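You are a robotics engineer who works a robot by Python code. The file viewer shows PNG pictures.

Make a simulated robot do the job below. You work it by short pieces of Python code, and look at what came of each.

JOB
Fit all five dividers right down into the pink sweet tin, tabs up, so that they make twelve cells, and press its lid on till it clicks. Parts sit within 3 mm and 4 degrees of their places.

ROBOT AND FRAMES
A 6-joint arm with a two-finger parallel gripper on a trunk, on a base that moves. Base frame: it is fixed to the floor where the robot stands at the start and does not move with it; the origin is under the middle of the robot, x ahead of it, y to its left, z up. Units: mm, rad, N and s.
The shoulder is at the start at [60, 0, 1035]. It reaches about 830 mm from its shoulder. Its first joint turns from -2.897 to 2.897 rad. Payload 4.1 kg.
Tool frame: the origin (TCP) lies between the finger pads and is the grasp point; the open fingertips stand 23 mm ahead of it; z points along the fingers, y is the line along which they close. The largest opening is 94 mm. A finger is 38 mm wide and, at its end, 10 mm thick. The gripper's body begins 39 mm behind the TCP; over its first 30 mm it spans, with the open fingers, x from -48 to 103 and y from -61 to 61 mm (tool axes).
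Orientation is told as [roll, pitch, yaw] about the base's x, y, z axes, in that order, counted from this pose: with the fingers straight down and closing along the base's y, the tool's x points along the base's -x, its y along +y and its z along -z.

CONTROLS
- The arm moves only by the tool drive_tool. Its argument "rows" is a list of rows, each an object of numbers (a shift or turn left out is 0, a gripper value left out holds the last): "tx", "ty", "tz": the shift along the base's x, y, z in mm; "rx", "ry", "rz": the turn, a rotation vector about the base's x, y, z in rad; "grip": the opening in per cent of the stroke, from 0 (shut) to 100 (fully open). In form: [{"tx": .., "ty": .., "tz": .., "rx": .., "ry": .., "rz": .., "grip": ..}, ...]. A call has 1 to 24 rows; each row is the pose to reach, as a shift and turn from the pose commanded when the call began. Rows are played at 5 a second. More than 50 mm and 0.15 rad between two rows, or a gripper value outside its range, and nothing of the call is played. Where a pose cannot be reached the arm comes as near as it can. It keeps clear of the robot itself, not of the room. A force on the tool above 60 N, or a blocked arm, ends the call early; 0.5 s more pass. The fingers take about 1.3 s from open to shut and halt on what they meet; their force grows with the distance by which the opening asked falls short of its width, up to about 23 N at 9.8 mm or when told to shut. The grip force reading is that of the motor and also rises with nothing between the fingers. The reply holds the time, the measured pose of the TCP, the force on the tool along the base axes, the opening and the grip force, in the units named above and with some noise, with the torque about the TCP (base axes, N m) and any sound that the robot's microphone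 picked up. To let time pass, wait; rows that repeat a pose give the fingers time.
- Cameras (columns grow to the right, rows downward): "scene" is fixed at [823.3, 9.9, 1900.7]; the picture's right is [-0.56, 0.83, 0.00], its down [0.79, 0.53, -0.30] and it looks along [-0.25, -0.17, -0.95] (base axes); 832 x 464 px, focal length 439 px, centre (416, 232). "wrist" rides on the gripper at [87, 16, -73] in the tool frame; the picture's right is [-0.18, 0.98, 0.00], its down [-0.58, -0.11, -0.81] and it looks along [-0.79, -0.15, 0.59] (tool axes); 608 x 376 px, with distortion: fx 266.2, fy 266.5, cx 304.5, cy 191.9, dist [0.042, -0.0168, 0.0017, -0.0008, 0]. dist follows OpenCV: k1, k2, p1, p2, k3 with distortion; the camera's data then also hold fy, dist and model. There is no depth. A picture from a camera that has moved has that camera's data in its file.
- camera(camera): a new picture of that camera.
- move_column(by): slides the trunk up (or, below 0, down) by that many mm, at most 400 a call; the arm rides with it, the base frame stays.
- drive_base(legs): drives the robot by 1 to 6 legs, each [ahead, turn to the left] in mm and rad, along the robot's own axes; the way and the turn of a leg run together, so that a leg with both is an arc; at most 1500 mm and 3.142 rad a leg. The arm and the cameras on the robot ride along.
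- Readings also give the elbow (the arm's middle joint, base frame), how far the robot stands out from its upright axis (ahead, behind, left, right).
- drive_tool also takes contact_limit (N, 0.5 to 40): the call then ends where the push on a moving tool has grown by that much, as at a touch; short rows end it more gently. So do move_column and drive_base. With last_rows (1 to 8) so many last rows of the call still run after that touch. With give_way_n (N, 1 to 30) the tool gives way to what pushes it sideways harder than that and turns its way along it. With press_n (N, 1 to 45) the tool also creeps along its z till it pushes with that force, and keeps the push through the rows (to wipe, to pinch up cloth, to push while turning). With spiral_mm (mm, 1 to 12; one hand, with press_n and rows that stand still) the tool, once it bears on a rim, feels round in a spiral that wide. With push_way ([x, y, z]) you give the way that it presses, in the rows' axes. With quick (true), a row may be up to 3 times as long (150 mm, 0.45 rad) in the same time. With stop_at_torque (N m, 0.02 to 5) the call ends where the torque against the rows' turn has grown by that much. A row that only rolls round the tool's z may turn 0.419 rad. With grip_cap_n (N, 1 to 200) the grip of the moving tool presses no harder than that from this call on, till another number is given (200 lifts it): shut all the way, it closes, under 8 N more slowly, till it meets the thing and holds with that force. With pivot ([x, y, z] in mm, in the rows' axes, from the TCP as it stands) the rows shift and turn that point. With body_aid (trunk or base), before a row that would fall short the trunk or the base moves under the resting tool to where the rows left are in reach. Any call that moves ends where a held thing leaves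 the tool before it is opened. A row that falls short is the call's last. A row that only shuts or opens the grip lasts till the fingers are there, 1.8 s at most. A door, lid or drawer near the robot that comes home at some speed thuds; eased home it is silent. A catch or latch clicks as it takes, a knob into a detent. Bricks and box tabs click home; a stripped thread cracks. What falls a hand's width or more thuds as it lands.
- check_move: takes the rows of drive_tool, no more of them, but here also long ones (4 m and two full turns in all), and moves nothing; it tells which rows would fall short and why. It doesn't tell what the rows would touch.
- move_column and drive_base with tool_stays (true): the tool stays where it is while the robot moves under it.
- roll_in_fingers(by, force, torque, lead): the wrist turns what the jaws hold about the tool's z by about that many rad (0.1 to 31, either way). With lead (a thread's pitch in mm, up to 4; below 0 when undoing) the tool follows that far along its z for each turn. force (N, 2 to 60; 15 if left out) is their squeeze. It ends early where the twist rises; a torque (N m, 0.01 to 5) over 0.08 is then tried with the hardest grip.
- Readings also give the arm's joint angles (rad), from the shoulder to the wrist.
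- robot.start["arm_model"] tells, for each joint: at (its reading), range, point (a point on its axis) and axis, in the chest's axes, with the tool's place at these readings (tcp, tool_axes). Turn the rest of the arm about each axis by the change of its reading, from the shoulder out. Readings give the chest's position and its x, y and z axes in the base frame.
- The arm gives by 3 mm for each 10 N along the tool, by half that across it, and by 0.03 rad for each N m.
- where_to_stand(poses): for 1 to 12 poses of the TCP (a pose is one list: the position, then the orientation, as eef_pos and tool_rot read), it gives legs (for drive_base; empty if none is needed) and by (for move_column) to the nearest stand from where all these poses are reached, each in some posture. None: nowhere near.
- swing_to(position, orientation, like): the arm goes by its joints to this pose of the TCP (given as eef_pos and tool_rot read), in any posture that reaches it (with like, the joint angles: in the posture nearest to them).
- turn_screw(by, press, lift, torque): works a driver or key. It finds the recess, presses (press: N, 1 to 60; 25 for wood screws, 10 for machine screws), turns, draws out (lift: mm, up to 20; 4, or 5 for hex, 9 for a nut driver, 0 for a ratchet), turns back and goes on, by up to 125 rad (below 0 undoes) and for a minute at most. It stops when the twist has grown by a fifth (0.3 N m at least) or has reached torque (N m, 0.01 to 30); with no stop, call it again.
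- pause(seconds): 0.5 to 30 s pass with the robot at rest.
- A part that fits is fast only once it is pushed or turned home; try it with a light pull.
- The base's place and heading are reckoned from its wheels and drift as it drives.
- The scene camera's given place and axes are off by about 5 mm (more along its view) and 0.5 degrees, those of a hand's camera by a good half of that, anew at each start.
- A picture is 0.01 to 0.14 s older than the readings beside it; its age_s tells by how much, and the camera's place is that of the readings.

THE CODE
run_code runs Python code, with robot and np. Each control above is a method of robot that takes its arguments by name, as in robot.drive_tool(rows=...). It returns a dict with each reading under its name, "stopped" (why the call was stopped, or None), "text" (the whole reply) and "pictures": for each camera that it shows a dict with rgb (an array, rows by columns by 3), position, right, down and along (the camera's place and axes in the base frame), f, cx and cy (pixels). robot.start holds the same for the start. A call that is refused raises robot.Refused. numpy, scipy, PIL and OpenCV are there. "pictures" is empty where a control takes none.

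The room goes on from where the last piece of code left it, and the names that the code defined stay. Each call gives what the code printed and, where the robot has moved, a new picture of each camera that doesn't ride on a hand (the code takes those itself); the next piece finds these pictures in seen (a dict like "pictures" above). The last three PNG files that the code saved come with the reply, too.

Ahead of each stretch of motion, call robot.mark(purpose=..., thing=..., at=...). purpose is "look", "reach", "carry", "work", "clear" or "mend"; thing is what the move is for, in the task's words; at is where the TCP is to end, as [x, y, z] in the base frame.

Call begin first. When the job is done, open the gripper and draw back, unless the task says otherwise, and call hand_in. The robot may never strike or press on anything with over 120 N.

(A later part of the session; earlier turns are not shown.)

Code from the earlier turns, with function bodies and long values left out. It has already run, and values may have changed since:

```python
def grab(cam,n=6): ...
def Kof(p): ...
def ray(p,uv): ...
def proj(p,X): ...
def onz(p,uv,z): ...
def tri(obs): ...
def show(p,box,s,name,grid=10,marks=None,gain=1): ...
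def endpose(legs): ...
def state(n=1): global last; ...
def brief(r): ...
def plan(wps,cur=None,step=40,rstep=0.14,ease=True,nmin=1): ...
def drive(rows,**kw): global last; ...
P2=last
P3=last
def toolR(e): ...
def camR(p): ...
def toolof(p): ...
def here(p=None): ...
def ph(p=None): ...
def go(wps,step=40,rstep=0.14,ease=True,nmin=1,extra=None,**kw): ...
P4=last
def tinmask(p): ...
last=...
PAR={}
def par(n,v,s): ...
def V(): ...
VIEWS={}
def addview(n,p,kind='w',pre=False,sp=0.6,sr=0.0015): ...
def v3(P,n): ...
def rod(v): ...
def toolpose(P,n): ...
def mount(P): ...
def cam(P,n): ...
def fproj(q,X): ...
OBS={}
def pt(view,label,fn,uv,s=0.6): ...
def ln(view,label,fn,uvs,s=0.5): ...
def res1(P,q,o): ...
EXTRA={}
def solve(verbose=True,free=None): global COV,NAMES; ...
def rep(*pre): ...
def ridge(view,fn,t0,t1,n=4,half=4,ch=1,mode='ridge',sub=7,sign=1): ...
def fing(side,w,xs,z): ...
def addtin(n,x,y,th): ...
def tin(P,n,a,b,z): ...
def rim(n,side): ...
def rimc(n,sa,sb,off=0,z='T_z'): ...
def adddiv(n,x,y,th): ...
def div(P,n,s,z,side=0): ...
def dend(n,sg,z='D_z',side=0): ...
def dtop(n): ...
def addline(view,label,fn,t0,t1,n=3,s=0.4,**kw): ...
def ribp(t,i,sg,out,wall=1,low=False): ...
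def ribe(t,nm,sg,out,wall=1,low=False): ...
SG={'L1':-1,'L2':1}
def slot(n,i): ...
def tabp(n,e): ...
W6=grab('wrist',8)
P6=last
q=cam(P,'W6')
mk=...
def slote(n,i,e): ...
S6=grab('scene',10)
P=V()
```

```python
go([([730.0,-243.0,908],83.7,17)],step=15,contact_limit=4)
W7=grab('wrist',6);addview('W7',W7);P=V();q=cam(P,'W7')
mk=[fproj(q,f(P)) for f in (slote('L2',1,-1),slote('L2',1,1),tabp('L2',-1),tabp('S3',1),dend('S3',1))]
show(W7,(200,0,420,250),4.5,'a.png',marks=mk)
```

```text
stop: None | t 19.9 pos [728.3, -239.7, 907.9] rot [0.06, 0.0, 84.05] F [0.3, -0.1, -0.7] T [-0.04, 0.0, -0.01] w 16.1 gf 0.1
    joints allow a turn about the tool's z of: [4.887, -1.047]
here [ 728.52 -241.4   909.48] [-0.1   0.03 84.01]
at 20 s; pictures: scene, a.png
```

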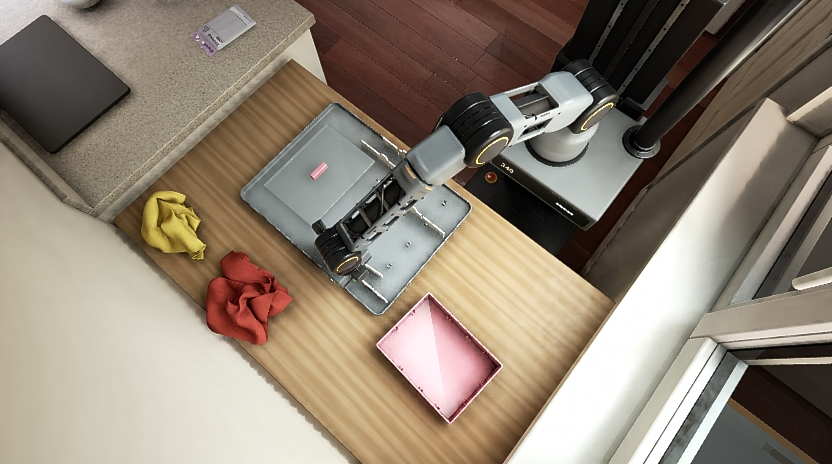

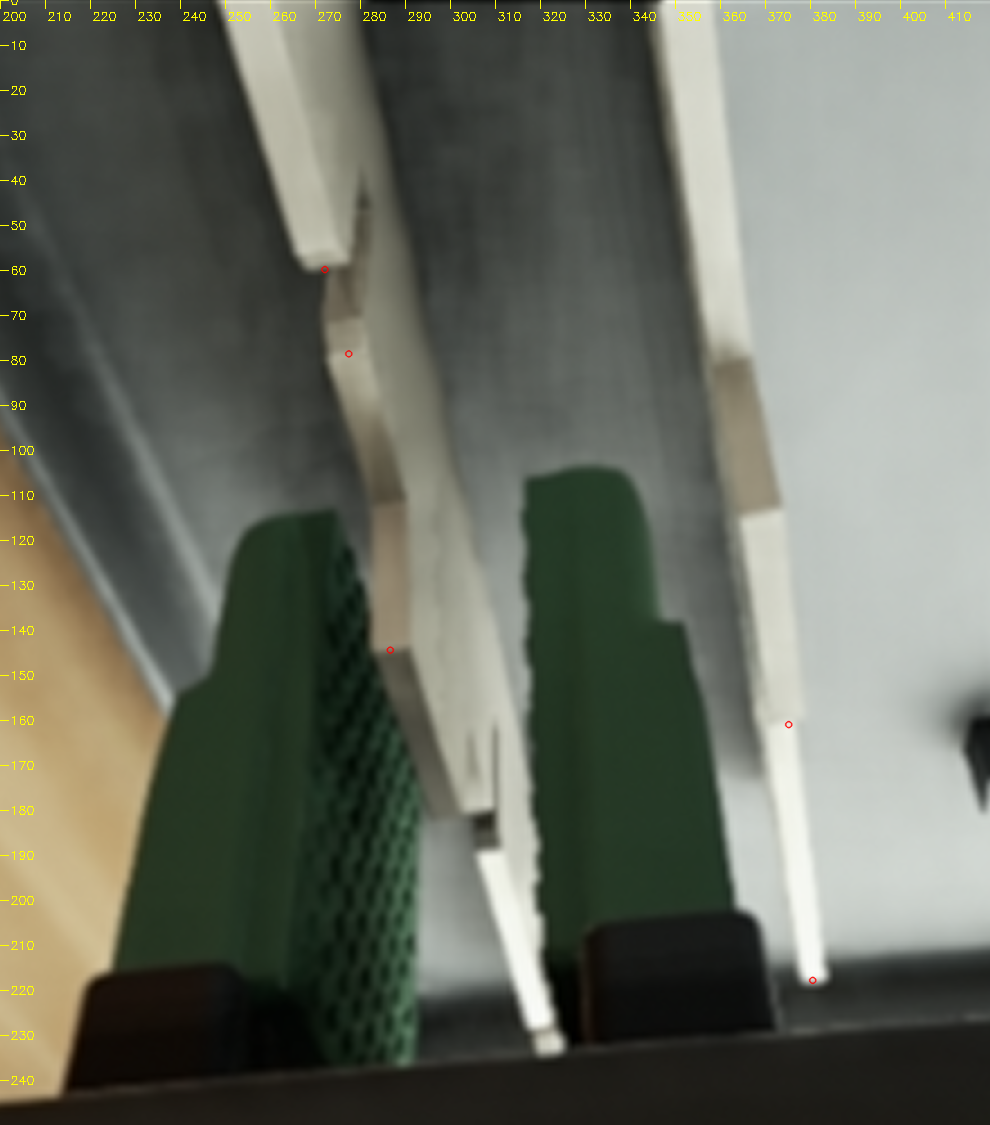

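```python
go([([730.0,-243.0,908.5],83.7,17)],ease=False,extra=[dict(grip=0)])
W8=grab('wrist',6);addview('W8',W8);P=V();q=cam(P,'W8')
mk=[fproj(q,f(P)) for f in (slote('L2',1,-1),slote('L2',1,1),tabp('L2',-1),tabp('S3',1),dend('S3',1))]
show(W8,(200,0,420,250),4.5,'a.png',marks=mk)
```

```text
stop: None | t 21.0 pos [730.7, -242.0, 908.2] rot [-0.11, 0.0, 83.37] F [-0.8, -0.4, 0.2] T [0.01, 0.03, 0.0] w 2.2 gf 23.1
    joints allow a turn about the tool's z of: [4.887, -1.047]
here [ 730.31 -243.2   908.5 ] [ 0.01  0.06 83.38]
at 21 s; pictures: scene, a.png
```

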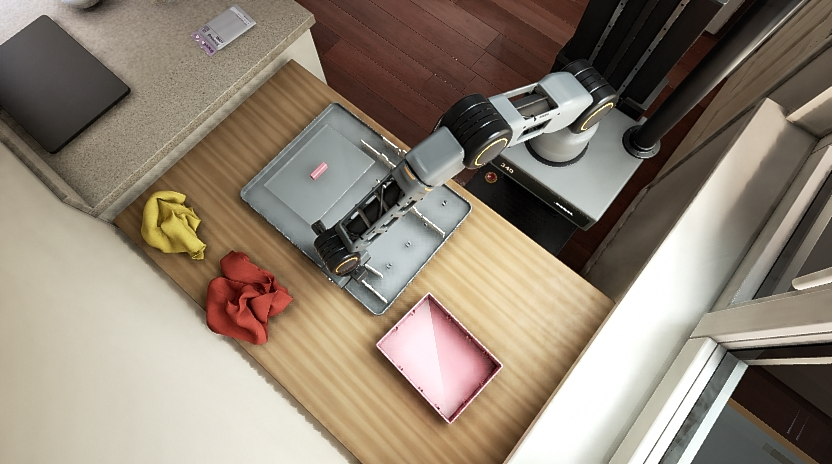

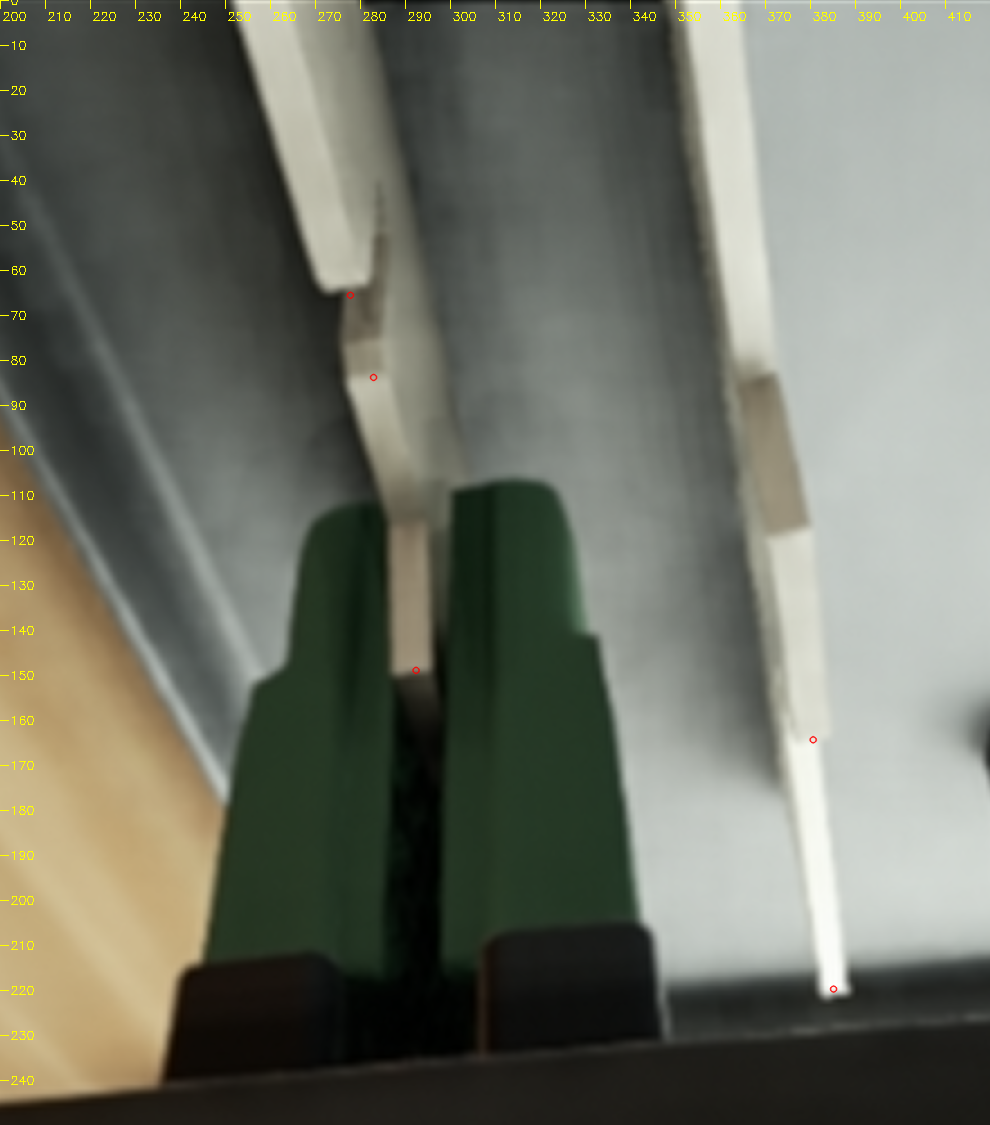

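```python
for l,fn,uv in (('a',slote('L2',1,-1),(272.5,59.3)),('b',slote('L2',1,1),(276.8,78.5)),('c',tabp('L2',-1),(286.7,144.5)),('e',slote('L2',2,-1),(306.5,180.3)),('f',slote('L2',2,1),(308.3,188.5)),('g',tabp('S3',-1),(369.2,113.3)),('i',dend('S3',1),(380.6,218.2))): pt('W7',l,fn,uv,0.6)
for l,fn,uv in (('g',tabp('S3',-1),(375,118)),('i',dend('S3',1),(385.5,221))): pt('W8',l,fn,uv,0.6)
# a divider in the hand: s runs along tool -x (away from the camera); sg = +1 if the divider's own +s points that way
def addheld(n): par(n+'_s',0,5);par(n+'_z',12,6);par(n+'_y',0,0.12);par(n+'_tl',0,0.004);par(n+'_r',0,0.002)
def held(P,n,s,z,side=0):
    d=z-P['D_z'];return np.array([-(s+P[n+'_s'])+d*P[n+'_tl']*-1,P[n+'_y']+side*P['D_w']/2+s*P[n+'_r'],P[n+'_z']-d+s*P[n+'_tl']])
addheld('h1')
pt('tool','h1a',lambda P:held(P,'h1',P['K_1']-P['K_f'],P['D_z']),(276.5,64.3),.6);pt('tool','h1b',lambda P:held(P,'h1',P['K_1']+P['K_f'],P['D_z']),(281.3,83),.6);pt('tool','h1c',lambda P:held(P,'h1',P['K_t0'],P['D_t']),(291.3,149.5),.6)
def link(view,h,d,sg=1):
    def f(P):
        t,Rt=toolpose(P,view);out=[]
        for s in (-70,70):
            e=t+Rt@held(P,h,s,P['D_z'])-div(P,d,sg*s,P['D_z']);u=np.array([np.cos(P[d+'_th']),np.sin(P[d+'_th']),0])
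            out+=[e@u/0.3,e[2]/0.25]
        return out
    return f
EXTRA['h1']=link('W8','h1','L2')
solve();rep('he_','T_','t1','D_','L','K_','h1')
P=V()
def target(t,h,a,b,zb,flip,P=None):
    """tool pose that puts the held divider's middle at tin (a,b), its bottom at zb; flip = yaw offset from the tin's long axis (deg)"""
    P=P or V();yaw=np.degrees(P[t+'_th'])+flip
    Rt=toolR(np.radians([0,0,yaw]));c=held(P,h,0,P['D_b'])
    return tin(P,t,a,b,zb)-Rt@c,yaw
X,yaw=target('t1','h1',0,26.7,P['T_z']+7,0);print(X,yaw)
robot.mark(purpose='carry',thing='first long divider',at=[float(v) for v in target('t1','h1',0,26.7,P['T_fl'],0)[0]])
h=here()['eef_pos']
go([(h+[0,0,22],83.4,0),(h+[0,2,55],83.4,0),([742,-200,985],82.5,0),([795,0,985],79,0),(X,yaw,0)],step=30)
W9=grab('wrist',8);S9=grab('scene',10);addview('W9',W9);addview('S9',S9,'s')
def tinmarks(q,t,P):
    mk=[fproj(q,np.linspace(*rim(t,s)(P),20)) for s in ('lo','hi','near','far')]
    return mk
def heldw(P,view,h,s,z,side=0):
    t,Rt=toolpose(P,view);return t+Rt@held(P,h,s,z,side)
P=V();q=cam(P,'W9')
show(W9,(60,0,560,250),2.8,'a.png',grid=20,marks=[fproj(q,f(P)) for f in [ribp('t1',i,1,1,w) for i in (2,3) for w in (1,-1)]+[rimc('t1',1,1),rimc('t1',1,-1)]]+[fproj(q,heldw(P,'W9','h1',P['K_1']+e*P['K_f'],P['D_z'])) for e in (-1,1)])
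q=cam(P,'S9');show(S9,(365,280,515,435),8,'b.png',marks=[fproj(q,heldw(P,'W9','h1',e*P['L_h'],P['D_z'])) for e in (-1,1)])
```

```text
chi2 107.4 dof 361
   W0 S11b [-0.55 -1.65]
   W5 t1hi0.05 [ 0.07 -0.91  0.12]
   W5 e3 [-1.45 -0.22]
he_tx -1.36±0.48; he_rx 0.13±0.07; he_ty 1.00±0.20; he_ry 0.13±0.08; he_tz 2.39±0.67; he_rz 0.08±0.10; he_f -0.00±0.00
T_a 111.36±0.40; T_b 81.37±0.32; T_z 915.94±0.96; T_fl 863.52±1.36; T_w 2.44±0.39
t1_x 775.51±0.53; t1_y 29.65±0.65; t1_th 78.68±0.13
D_z 896.71±0.79; D_b 865.26±1.23; D_t 910.83±0.82; D_w 2.82±0.59
L_h 109.45±0.35; L1_x 520.80±0.50; L1_y -221.02±0.70; L1_th 83.96±0.23; L1_ln 0.27±1.27; L2_x 729.94±0.38; L2_y -243.41±0.67; L2_th 83.66±0.18; L2_ln 0.81±0.71
K_1 -40.16±0.48; K_2 21.65±0.48; K_3 71.81±0.64; K_t0 -20.23±0.47; K_t1 1.99±0.54; K_s 11.26±0.18; K_f 3.19±0.08
h1_s -0.76±0.68; h1_z 11.27±0.76; h1_y -0.03±0.11; h1_tl -0.06±0.13; h1_r 0.01±0.11
[801.8   25.13 965.65] 78.68123947234406
stop: None | t 24.2 pos [803.2, 26.9, 966.9] rot [-0.11, 0.0, 79.01] F [-0.1, 0.0, -0.1] T [-0.02, -0.01, 0.01] w 2.2 gf 23.4
    joints allow a turn about the tool's z of: [4.189, -1.571]
here [802.92  24.46 966.52] [-0.08  0.   79.06]
at 24 s; pictures: scene, a.png, b.png
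```

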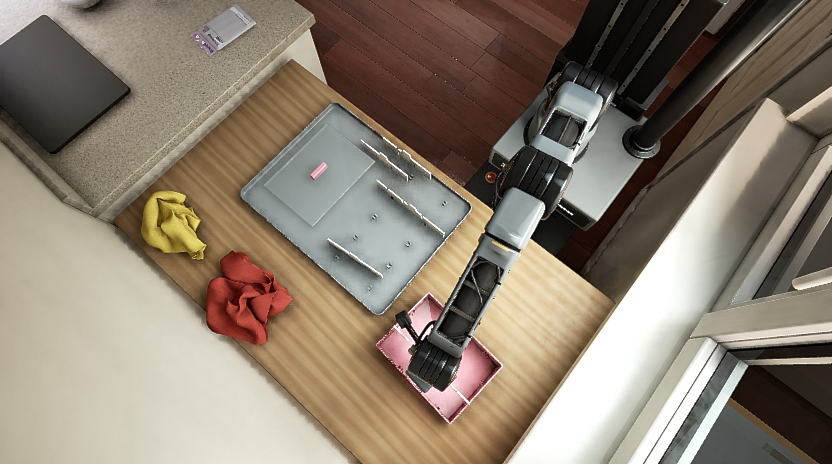

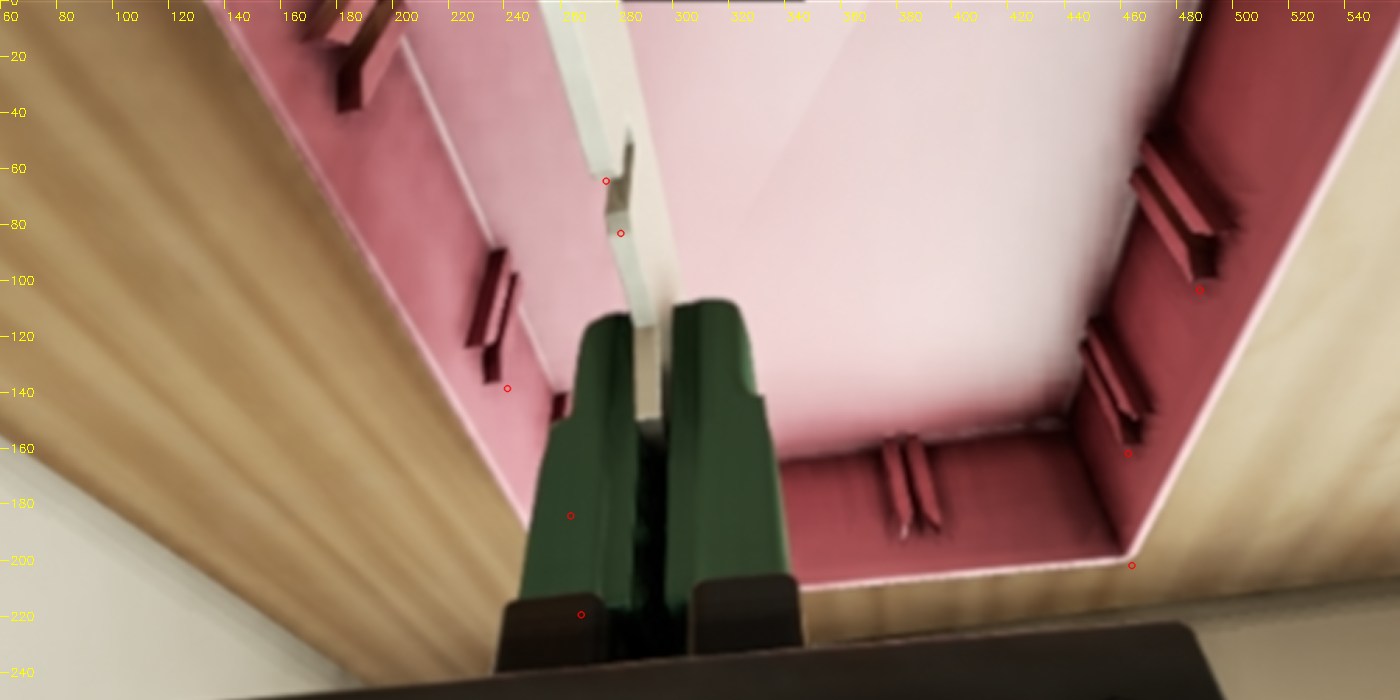

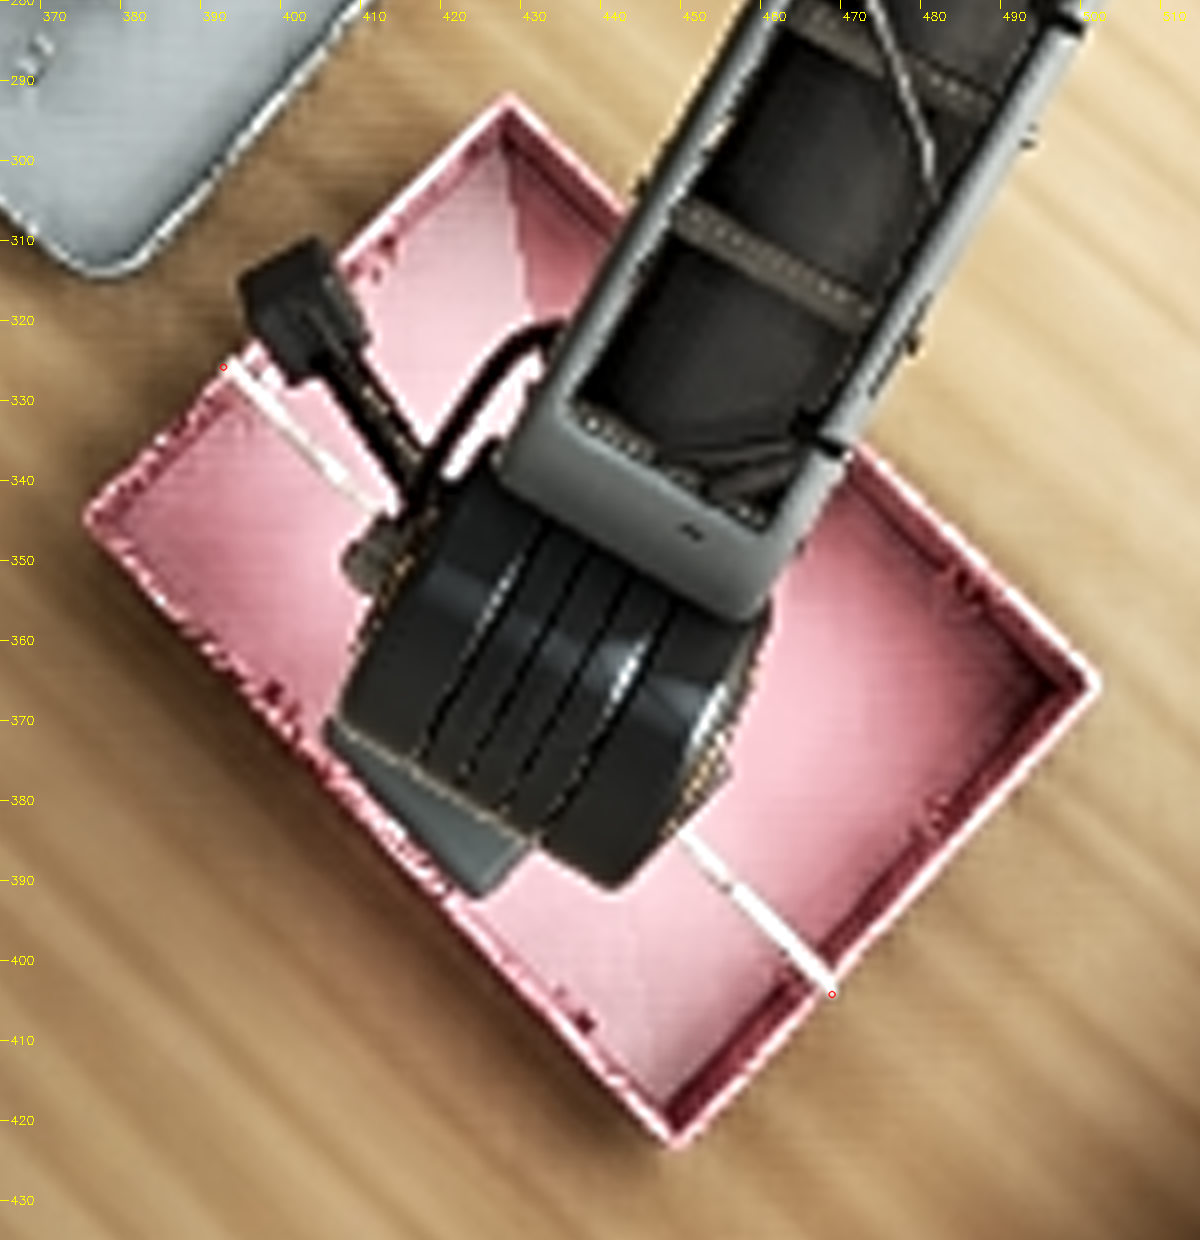

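```python
for n,v in VIEWS.items():
    if v['kind']=='w':
        for a in 'xyz': PAR[n+'_t'+a][2]=1.0
show(W9,(155,0,275,150),7,'a.png');show(W9,(360,40,520,215),7,'b.png')
```

```text
at 24 s; pictures: a.png, b.png
```

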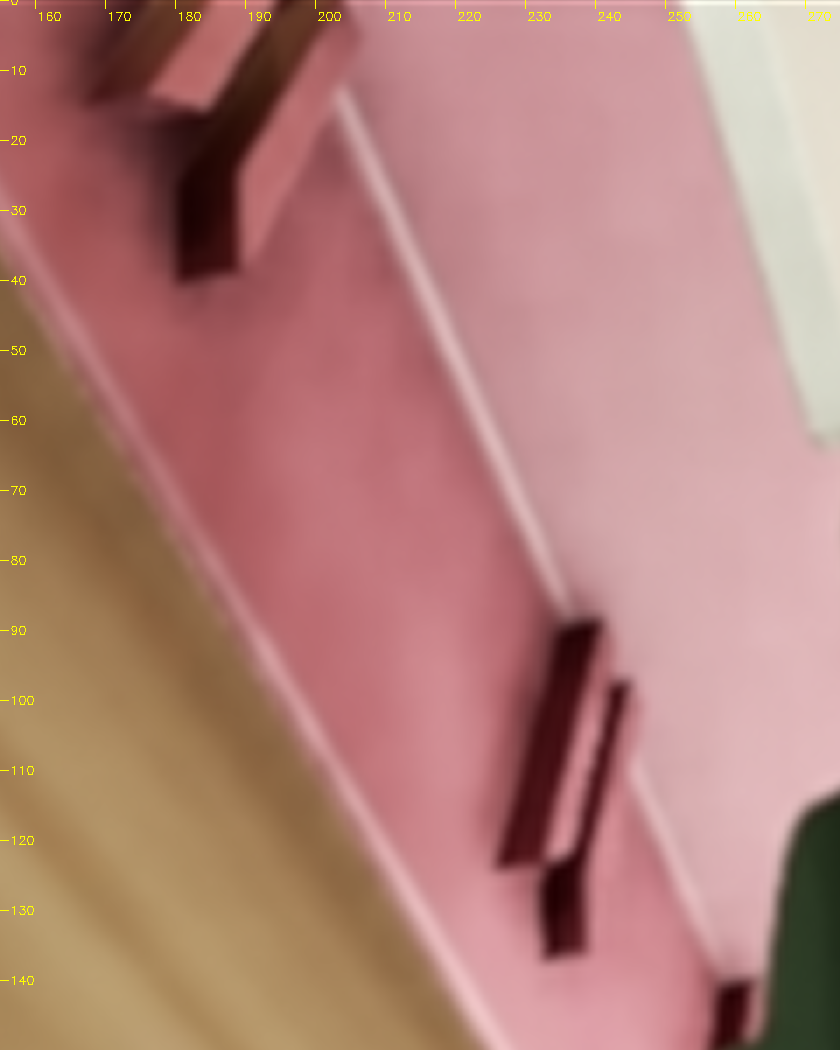

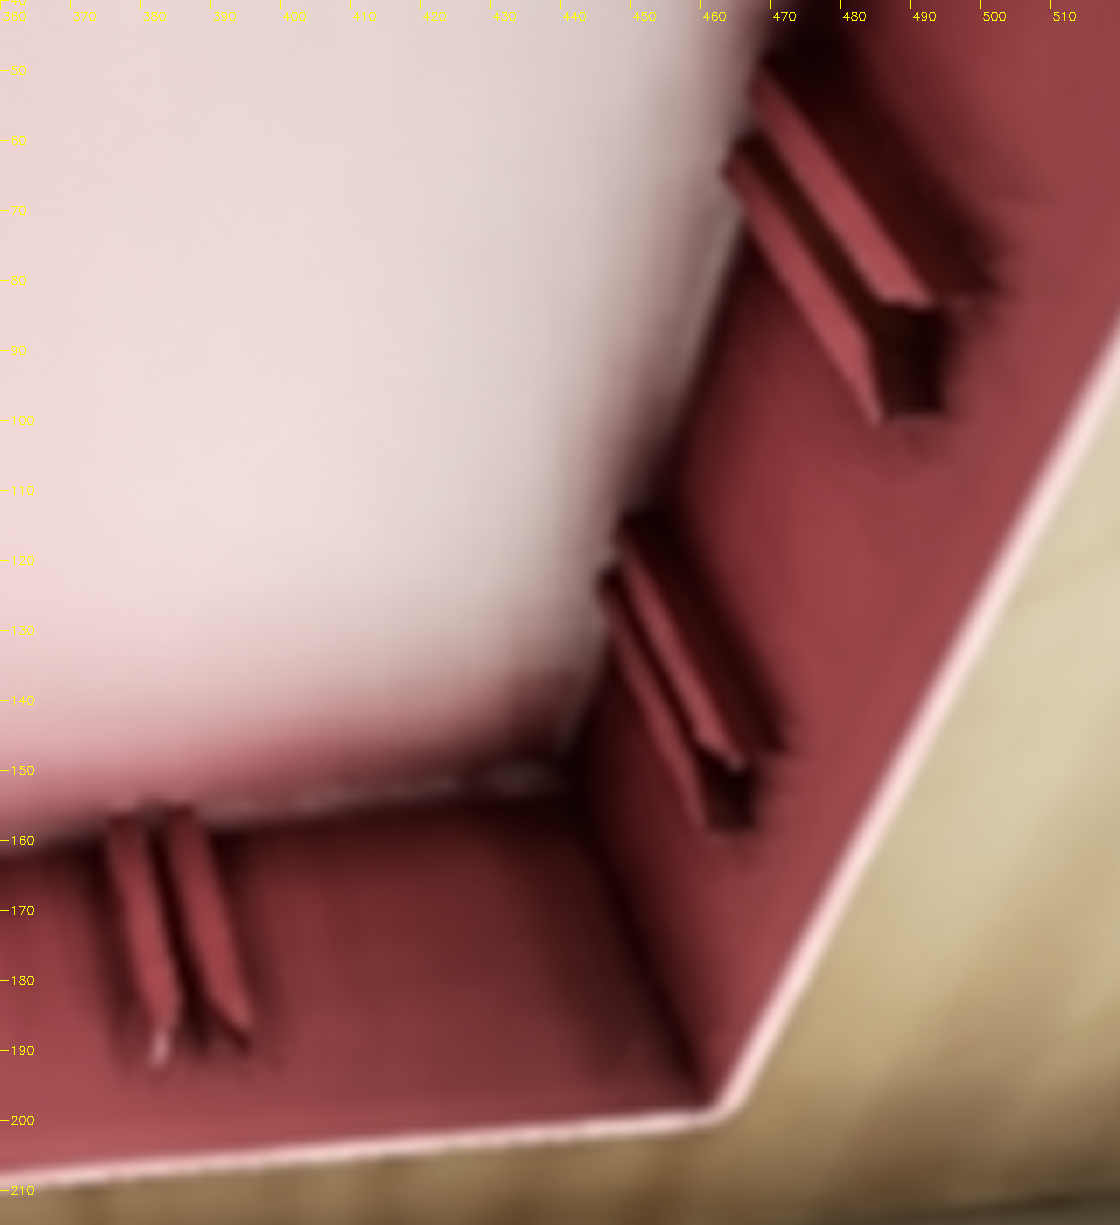

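```python
for j,(a,uv) in enumerate((((1,-1,1,1,False),(176.3,13.7)),((1,-1,1,1,True),(185,15.7)),((1,1,1,1,True),(189,24.5)),((1,1,0,1,False),(180,40.3)),((1,1,1,1,False),(189.3,38.7)),
  ((2,-1,0,1,False),(225.7,124.2)),((2,-1,1,1,False),(232.3,123.5)),((2,1,0,1,False),(232.5,137)),((2,1,1,1,False),(238.8,136.2)),
  ((2,-1,1,-1,False),(493.7,83.5)),((2,-1,1,-1,True),(485.7,82.7)),((2,1,1,-1,False),(486,100.2)),((2,1,0,-1,False),(495,99)),
  ((3,-1,1,-1,False),(466,149.8)),((3,1,1,-1,False),(460.7,159)),((3,1,0,-1,False),(467.7,158.3)))):
    pt('W9','r%d'%j,ribp('t1',*a),uv,0.6)
pt('W9','e0',ribe('t1','R_b2',1,1,1,True),(385.5,182.5),.7);pt('W9','e1',ribe('t1','R_b2',-1,1,1,False),(395.7,187.7),.7)
for a in 'xyz': PAR['W9_t'+a][2]=1.5
solve(False)
addline('W9','hi',rim('t1','hi'),0.05,0.62,n=4,half=2.5);addline('W9','near',rim('t1','near'),0.5,0.97,n=4,half=2.5);addline('W9','far',rim('t1','far'),0.3,0.72,n=4,half=2.5)
solve();rep('he_','T_','t1','D_','L_','K_','R_','h1','W9')
def rel(view,t,h,P=None,half='L_h'):
    P=P or V();out=[]
    c,s=np.cos(P[t+'_th']),np.sin(P[t+'_th'])
    for e in (-1,0,1):
        X=heldw(P,view,h,e*P[half],P['D_b']);d=X[:2]-[P[t+'_x'],P[t+'_y']];out.append([d@[c,s],d@[s,-c],X[2]])
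    return np.array(out)
def sig(fn):
    P=V();f0=np.ravel(fn(P));J=[]
    for n in NAMES:
        Q=dict(P);Q[n]+=1e-4;J.append((np.ravel(fn(Q))-f0)/1e-4)
    J=np.array(J).T;return np.sqrt(np.diag(J@COV@J.T))
print(rel('W9','t1','h1'));print(sig(lambda P:rel('W9','t1','h1',P)[1]))
P=V();q=cam(P,'S9')
show(S9,(385,315,420,350),28,'a.png',marks=[fproj(q,heldw(P,'W9','h1',e*P['L_h'],P['D_z'])) for e in (-1,1)]+tinmarks(q,'t1',P))
show(S9,(445,378,480,413),28,'b.png',marks=[fproj(q,heldw(P,'W9','h1',e*P['L_h'],P['D_z'])) for e in (-1,1)]+tinmarks(q,'t1',P))
```

```text
chi2 117.4 dof 397
chi2 124.5 dof 409
   W0 S11b [-0.53 -1.67]
   W5 t1hi0.05 [ 0.06 -0.92  0.1 ]
   W5 e3 [-1.42 -0.43]
he_tx -1.36±0.49; he_rx 0.15±0.08; he_ty 1.07±0.22; he_ry 0.09±0.08; he_tz 2.52±0.68; he_rz 0.12±0.11; he_f -0.00±0.00
T_a 111.35±0.44; T_b 81.42±0.33; T_z 915.81±1.08; T_fl 863.47±1.44; T_w 2.53±0.34
t1_x 775.83±0.65; t1_y 29.30±0.79; t1_th 78.67±0.13
D_z 896.89±0.88; D_b 865.43±1.30; D_t 911.03±0.91; D_w 2.82±0.59
L_h 109.45±0.38
K_1 -40.06±0.50; K_2 21.71±0.48; K_3 71.85±0.65; K_t0 -20.21±0.47; K_t1 2.02±0.54; K_s 11.25±0.18; K_f 3.19±0.08
R_1 -39.98±0.37; R_2 21.88±0.28; R_3 71.81±0.40; R_b 26.50±4.00; R_b2 -26.87±0.26; R_tip 5.37±0.07; R_z 902.86±1.12; R_d 4.69±0.14; R_g 1.76±0.10; R_zf 896.02±1.15
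h1_s -1.03±0.71; h1_z 10.99±0.79; h1_y -0.00±0.11; h1_tl -0.06±0.13; h1_r -0.01±0.11
W9_tx -0.63±0.62; W9_rx 0.05±0.08; W9_ty 1.07±0.67; W9_ry -0.01±0.08; W9_tz 0.96±0.66; W9_rz -0.04±0.07
[[-108.92   27.41  924.84]
 [   0.53   26.76  925.03]
 [ 109.97   26.11  925.21]]
[0.79 0.22 1.4 ]
at 24 s; pictures: a.png, b.png
```

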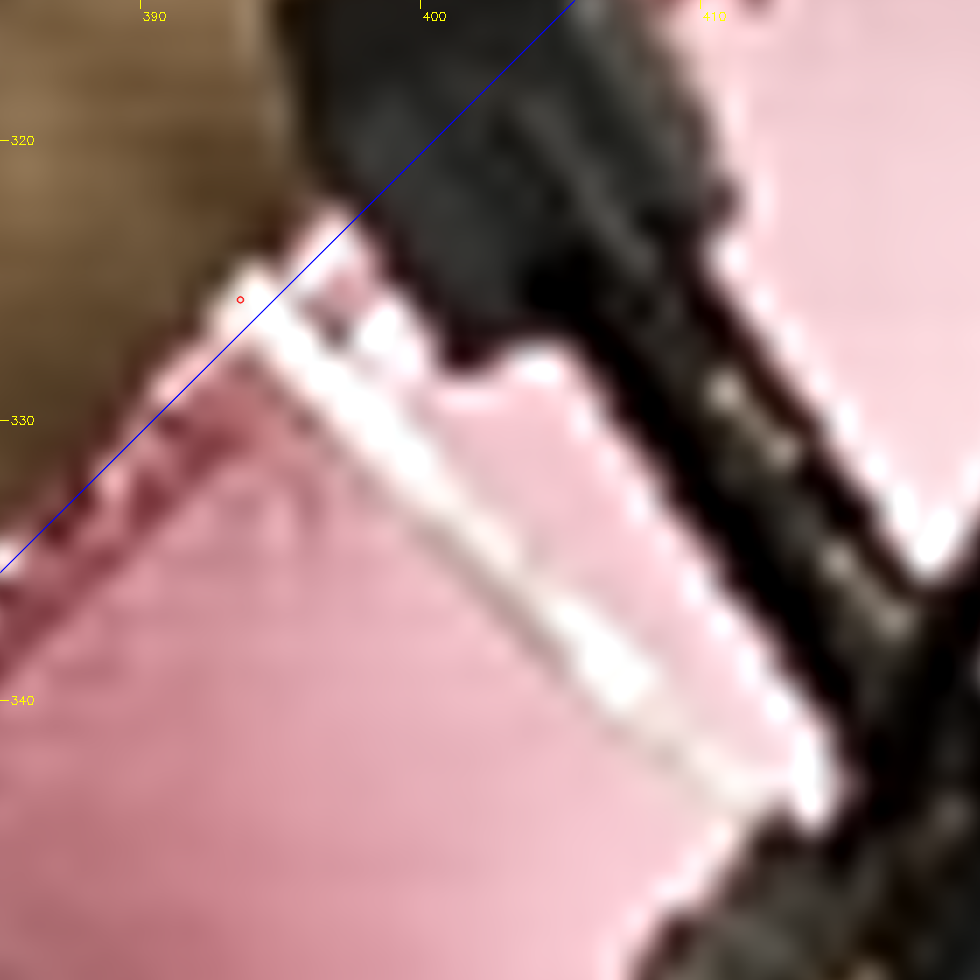

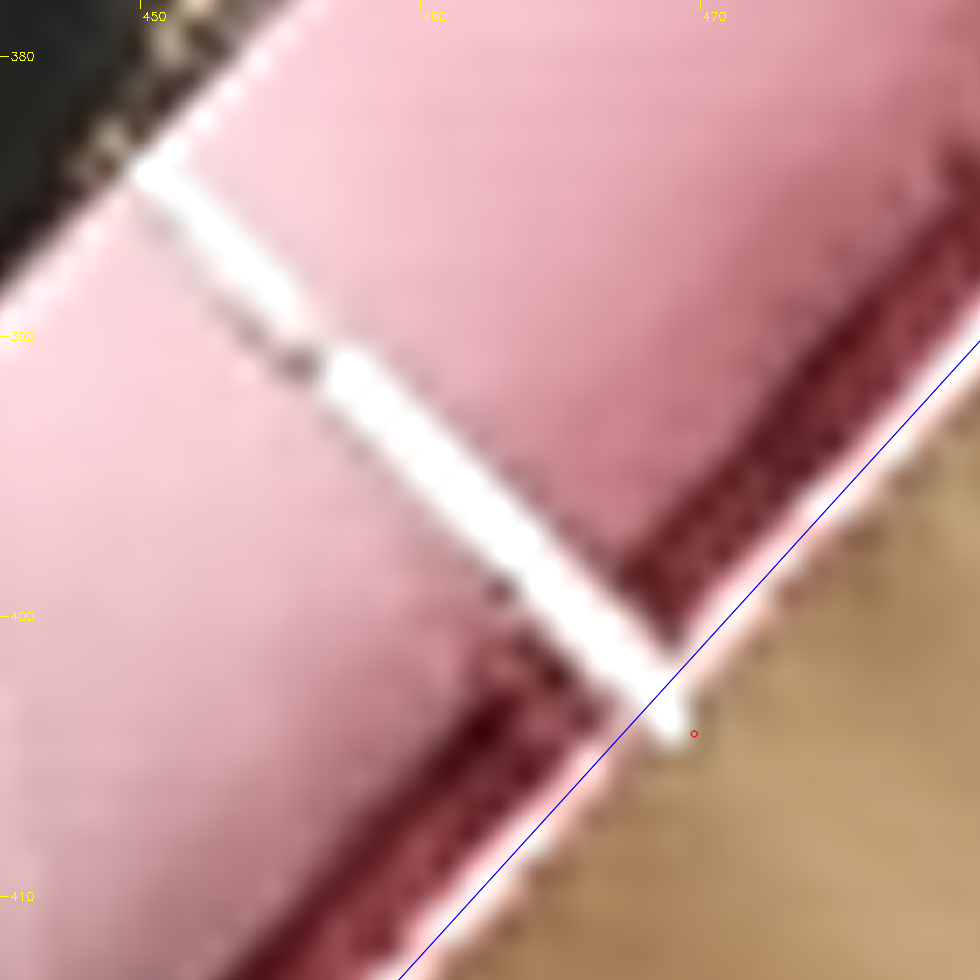

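```python
EXTRA['KR']=lambda P:[(P['K_%d'%i]-P['R_%d'%i])/0.1 for i in (1,2,3)]+[(P['R_b']+P['R_b2'])/0.1]
pt('S9','e0',lambda P:heldw(P,'W9','h1',-P['L_h'],P['D_z']),(393.4,325.3),0.5);pt('S9','e1',lambda P:heldw(P,'W9','h1',P['L_h'],P['D_z']),(469.4,404.2),0.4)
solve();r=rel('W9','t1','h1');print(r,sig(lambda P:rel('W9','t1','h1',P)[1]))
def sink(z0,levels,d=(0,0),dyaw=0,limit=3,**kw):
    rows=[dict(tx=float(d[0]),ty=float(d[1]),tz=float(z-z0),rz=float(np.radians(dyaw))) for z in levels]
    r=drive(rows,contact_limit=limit,**kw);ph();return r
LEV=[921,918.5,917,915.5,914,911,907,904,901,898,895,890,885,880,875,871,868,866,864.5,863,861.5]
r=sink(r[1,2],LEV,dyaw=-0.3)
W10=grab('wrist',6);S10=grab('scene',6)
show(W10,(60,0,608,250),2.6,'a.png',grid=20);show(S10,(365,280,515,435),6,'b.png')
```

```text
chi2 125.6 dof 417
   W0 S11b [-0.52 -1.67]
   W5 t1hi0.05 [ 0.07 -0.91  0.11]
   W5 e3 [-1.42 -0.42]
[[-109.14   27.36  924.96]
 [   0.31   26.77  925.13]
 [ 109.76   26.18  925.29]] [0.37 0.21 1.38]
stop: stopped in row 18: the force on the tool changed by as much as was asked; the commanded pose now lies on the row's line, as far along as the tool got | t 28.2 pos [802.2, 26.9, 912.3] rot [-0.06, 0.0, 78.61] F [-1.1, 0.1, 0.4] T [0.04, 0.01, 0.02] w 2.2 gf 23.1
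    joints allow a turn about the tool's z of: [4.189, -1.571]
    stopped in row 18: the force on the tool changed by as much as was asked; the commanded pose now lies on the row's line, as far along as the tool got
here [803.08  27.02 913.06] [-0.07 -0.09 78.6 ]
at 28 s; pictures: scene, a.png, b.png
```

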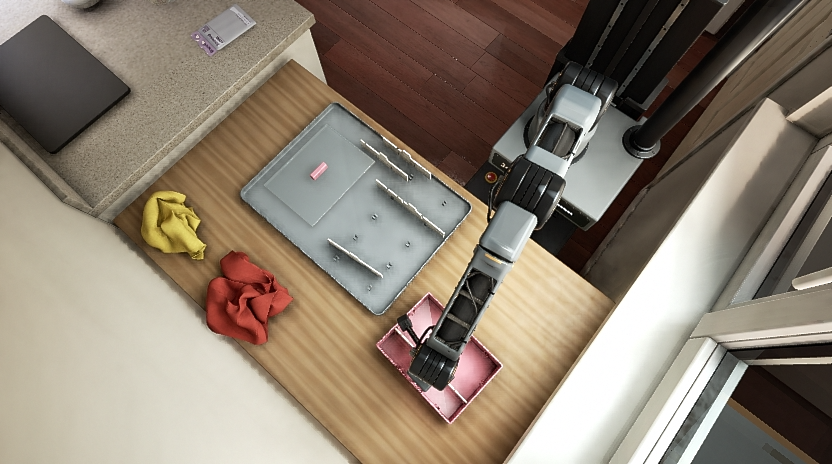

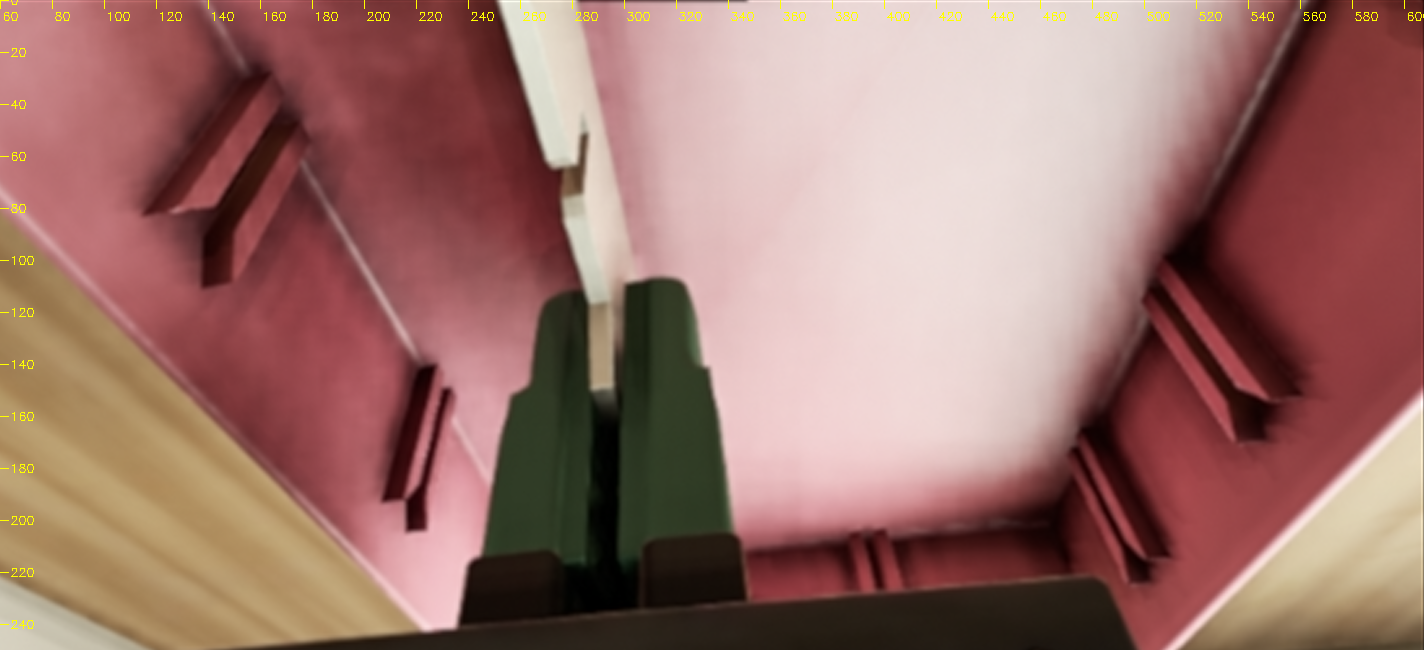

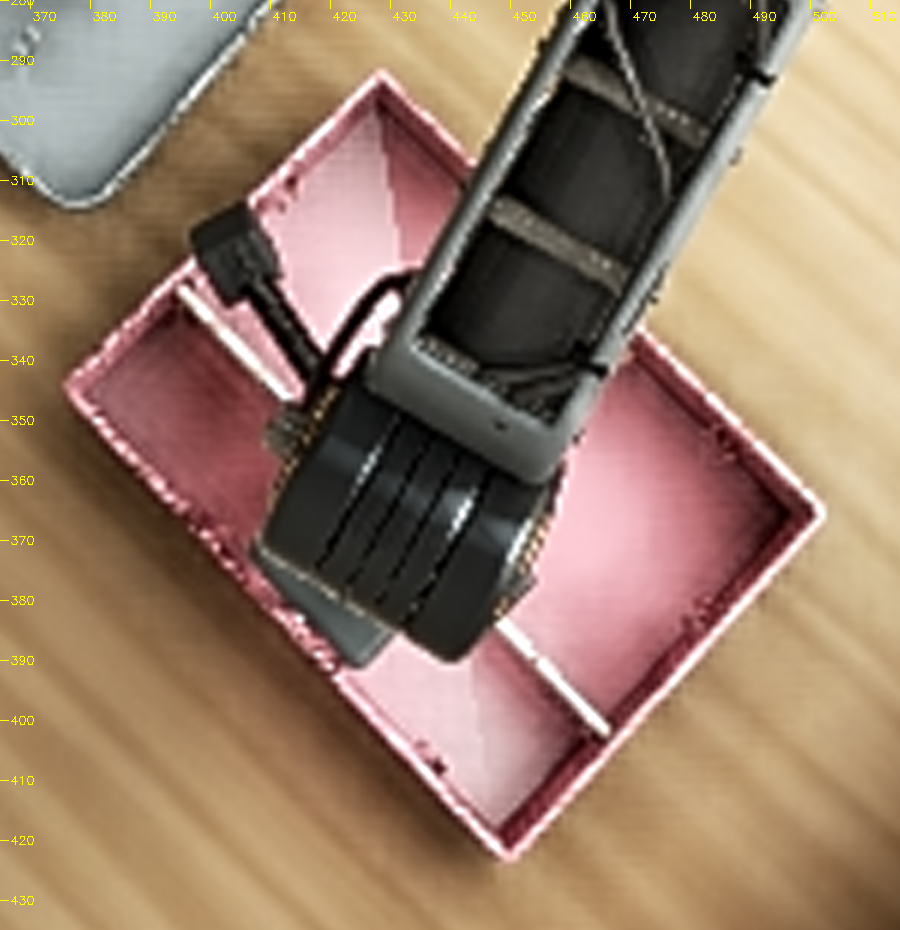

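```python
addview('W10',W10,sp=1.2);addview('S10',S10,'s')
P=V();addtin('t2',P['t1_x'],P['t1_y'],np.degrees(P['t1_th']));PAR['t2_x'][2]=PAR['t2_y'][2]=1.5;PAR['t2_th'][2]=0.01
def ribmarks(q,t,P):
    mk=[]
    for i in (1,2,3):
        for w in (1,-1):
            for sg in (-1,1):
                for out in (0,1):
                    X=ribp(t,i,sg,out,w)(P)
                    if (X-q['position'])@q['along']>20: mk.append(fproj(q,X))
    return mk
q=cam(V(),'W10');P=V()
show(W10,(100,15,250,215),6,'a.png',marks=ribmarks(q,'t1',P));show(W10,(450,85,608,240),7,'b.png',marks=ribmarks(q,'t1',P))
```

```text
at 28 s; pictures: a.png, b.png
```

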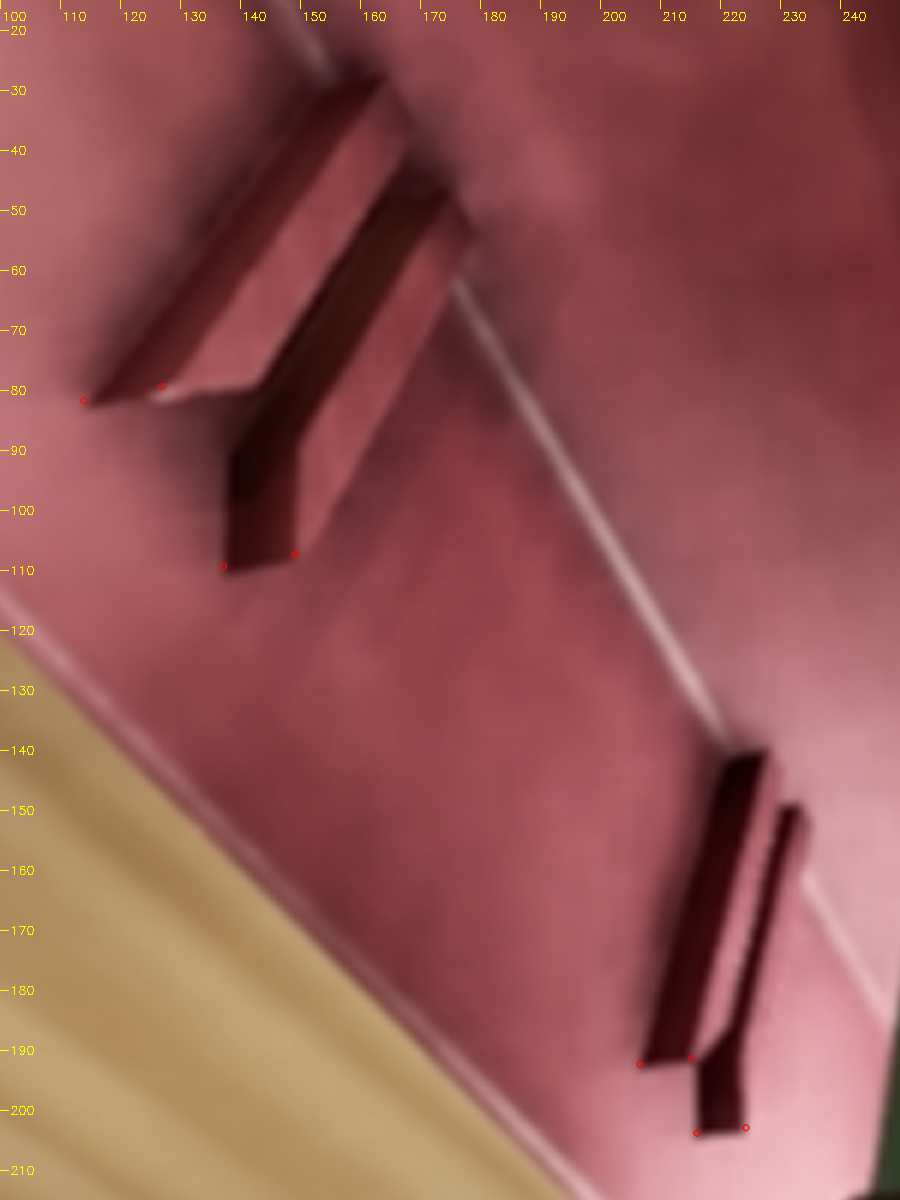

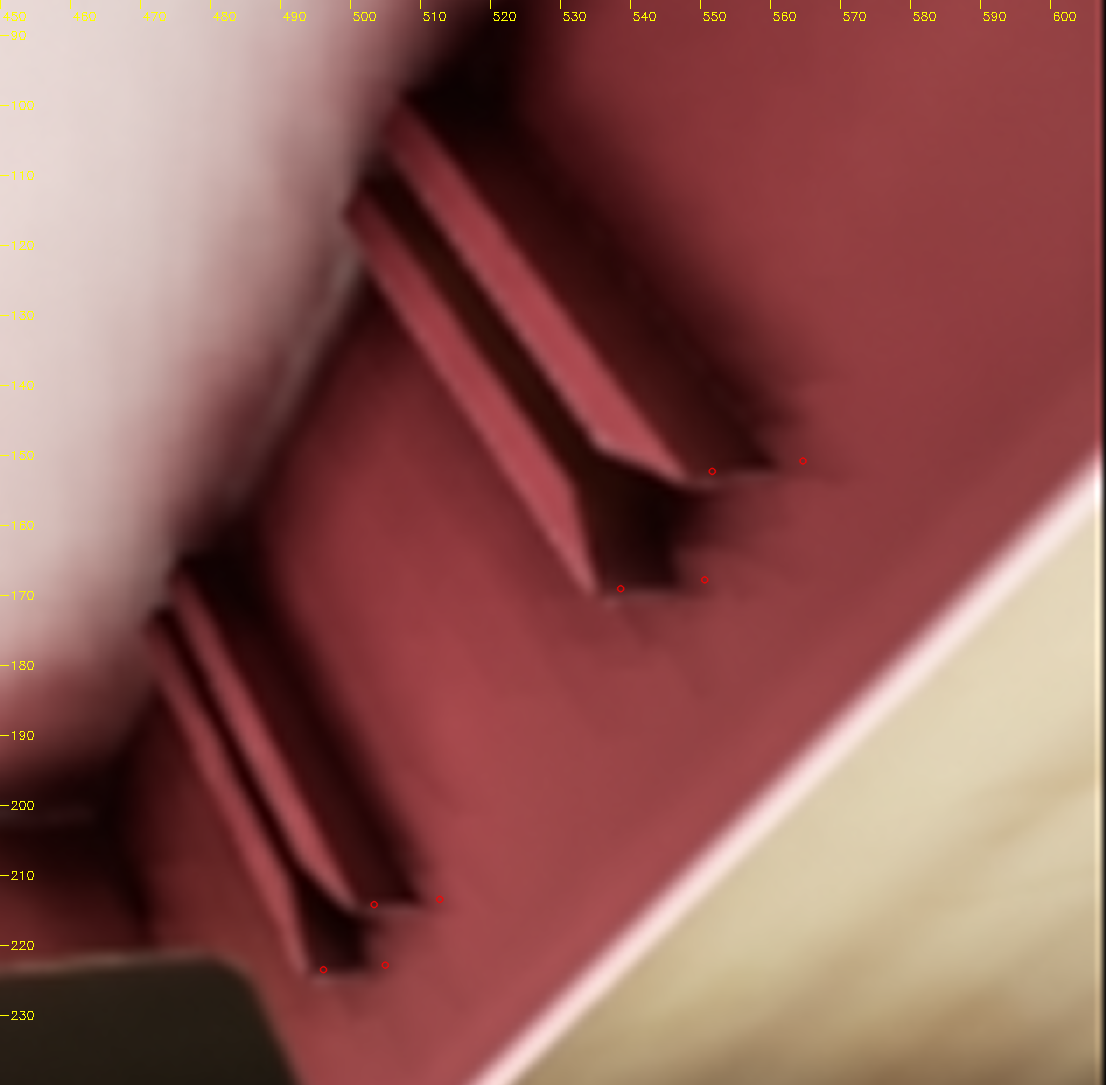

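```python
for j,(a,uv) in enumerate((((1,-1,0,1,False),(113.7,83)),((1,-1,1,1,False),(125.5,81.3)),((1,-1,1,1,True),(143,79.5)),((1,1,1,1,True),(150,89)),((1,1,0,1,False),(137.3,110.7)),((1,1,1,1,False),(149.3,108.5)),
  ((2,-1,0,1,False),(206.7,192.7)),((2,-1,1,1,False),(215.3,191.8)),((2,1,0,1,False),(216.2,204.4)),((2,1,1,1,False),(223.8,203.6)),
  ((2,-1,1,-1,False),(548.7,154.3)),((2,-1,0,-1,False),(561,152.3)),((2,-1,1,-1,True),(535.3,149)),((2,1,1,-1,False),(535,170.5)),((2,1,0,-1,False),(547.3,169)),
  ((3,-1,1,-1,False),(500.7,215)),((3,-1,0,-1,False),(510,214.3)),((3,1,1,-1,False),(493.7,224.5)),((3,1,0,-1,False),(502.3,223.8)))):
    pt('W10','r%d'%j,ribp('t2',*a),uv,0.7)
def ribfoot(t,i,sg,wall=1): return lambda P:tin(P,t,P['R_%d'%i]+(-P['R_tip'] if sg<0 else P['R_g']),wall*(P['T_b']-P['T_w']/2-P['R_d']),P['T_fl'])
for j,(a,uv) in enumerate((((1,-1),(164.3,27.5)),((1,1),(175.3,46.5)),((2,-1),(228.3,139.8)),((2,1),(233.7,148.7)))): pt('W10','f%d'%j,ribfoot('t2',*a),uv,0.8)
solve(False)
addline('W10','near',rim('t2','near'),0.6,0.8,n=3,half=2.5);addline('W10','far',rim('t2','far'),0.25,0.65,n=4,half=2.5)
for side,a,b in (('lo',.05,.3),('hi',.05,.55),('hi',.75,.95),('near',.05,.2),('near',.65,.95),('far',.7,.95)): addline('S10',side+str(a),rim('t2',side),a,b,n=2,half=2,s=0.45)
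solve();rep('he_','T_','t1','t2','D_','R_','h1','W10');print(rel('W10','t2','h1'))
```

```text
chi2 143.3 dof 463
chi2 163.9 dof 482
   W0 S11b [-0.51 -1.63]
   W5 t1hi0.05 [ 0.08 -0.91  0.1 ]
   W5 e3 [-1.39 -0.48]
   tool Lft3 [-0.45  1.45]
   W10 r0 [1.28 0.08]
   W10 r1 [ 2.37 -0.52]
   W10 near [-0.46 -0.56 -0.75]
he_tx -1.36±0.48; he_rx 0.21±0.07; he_ty 1.12±0.20; he_ry 0.09±0.08; he_tz 2.52±0.67; he_rz 0.10±0.10; he_f -0.00±0.00
T_a 111.38±0.35; T_b 81.43±0.27; T_z 915.78±0.93; T_fl 864.21±1.06; T_w 2.44±0.31
t1_x 775.96±0.55; t1_y 29.41±0.68; t1_th 78.72±0.12
t2_x 775.93±0.59; t2_y 29.45±0.70; t2_th 78.62±0.14
D_z 896.83±0.84; D_b 865.39±1.27; D_t 910.98±0.87; D_w 2.82±0.59
R_1 -40.09±0.28; R_2 21.94±0.23; R_3 71.93±0.31; R_b 26.87±0.27; R_b2 -26.87±0.25; R_tip 5.41±0.05; R_z 902.76±0.94; R_d 4.70±0.10; R_g 1.81±0.08; R_zf 895.96±0.96
h1_s -1.08±0.56; h1_z 10.97±0.75; h1_y -0.01±0.10; h1_tl -0.04±0.13; h1_r -0.03±0.10
W10_tx -0.59±0.58; W10_rx -0.06±0.08; W10_ty -0.70±0.59; W10_ry -0.07±0.07; W10_tz 0.26±0.60; W10_rz 0.02±0.08
[[-108.35   26.74  870.73]
 [   1.15   26.77  870.9 ]
 [ 110.65   26.81  871.07]]
at 28 s; pictures: none, as the robot has not moved
```

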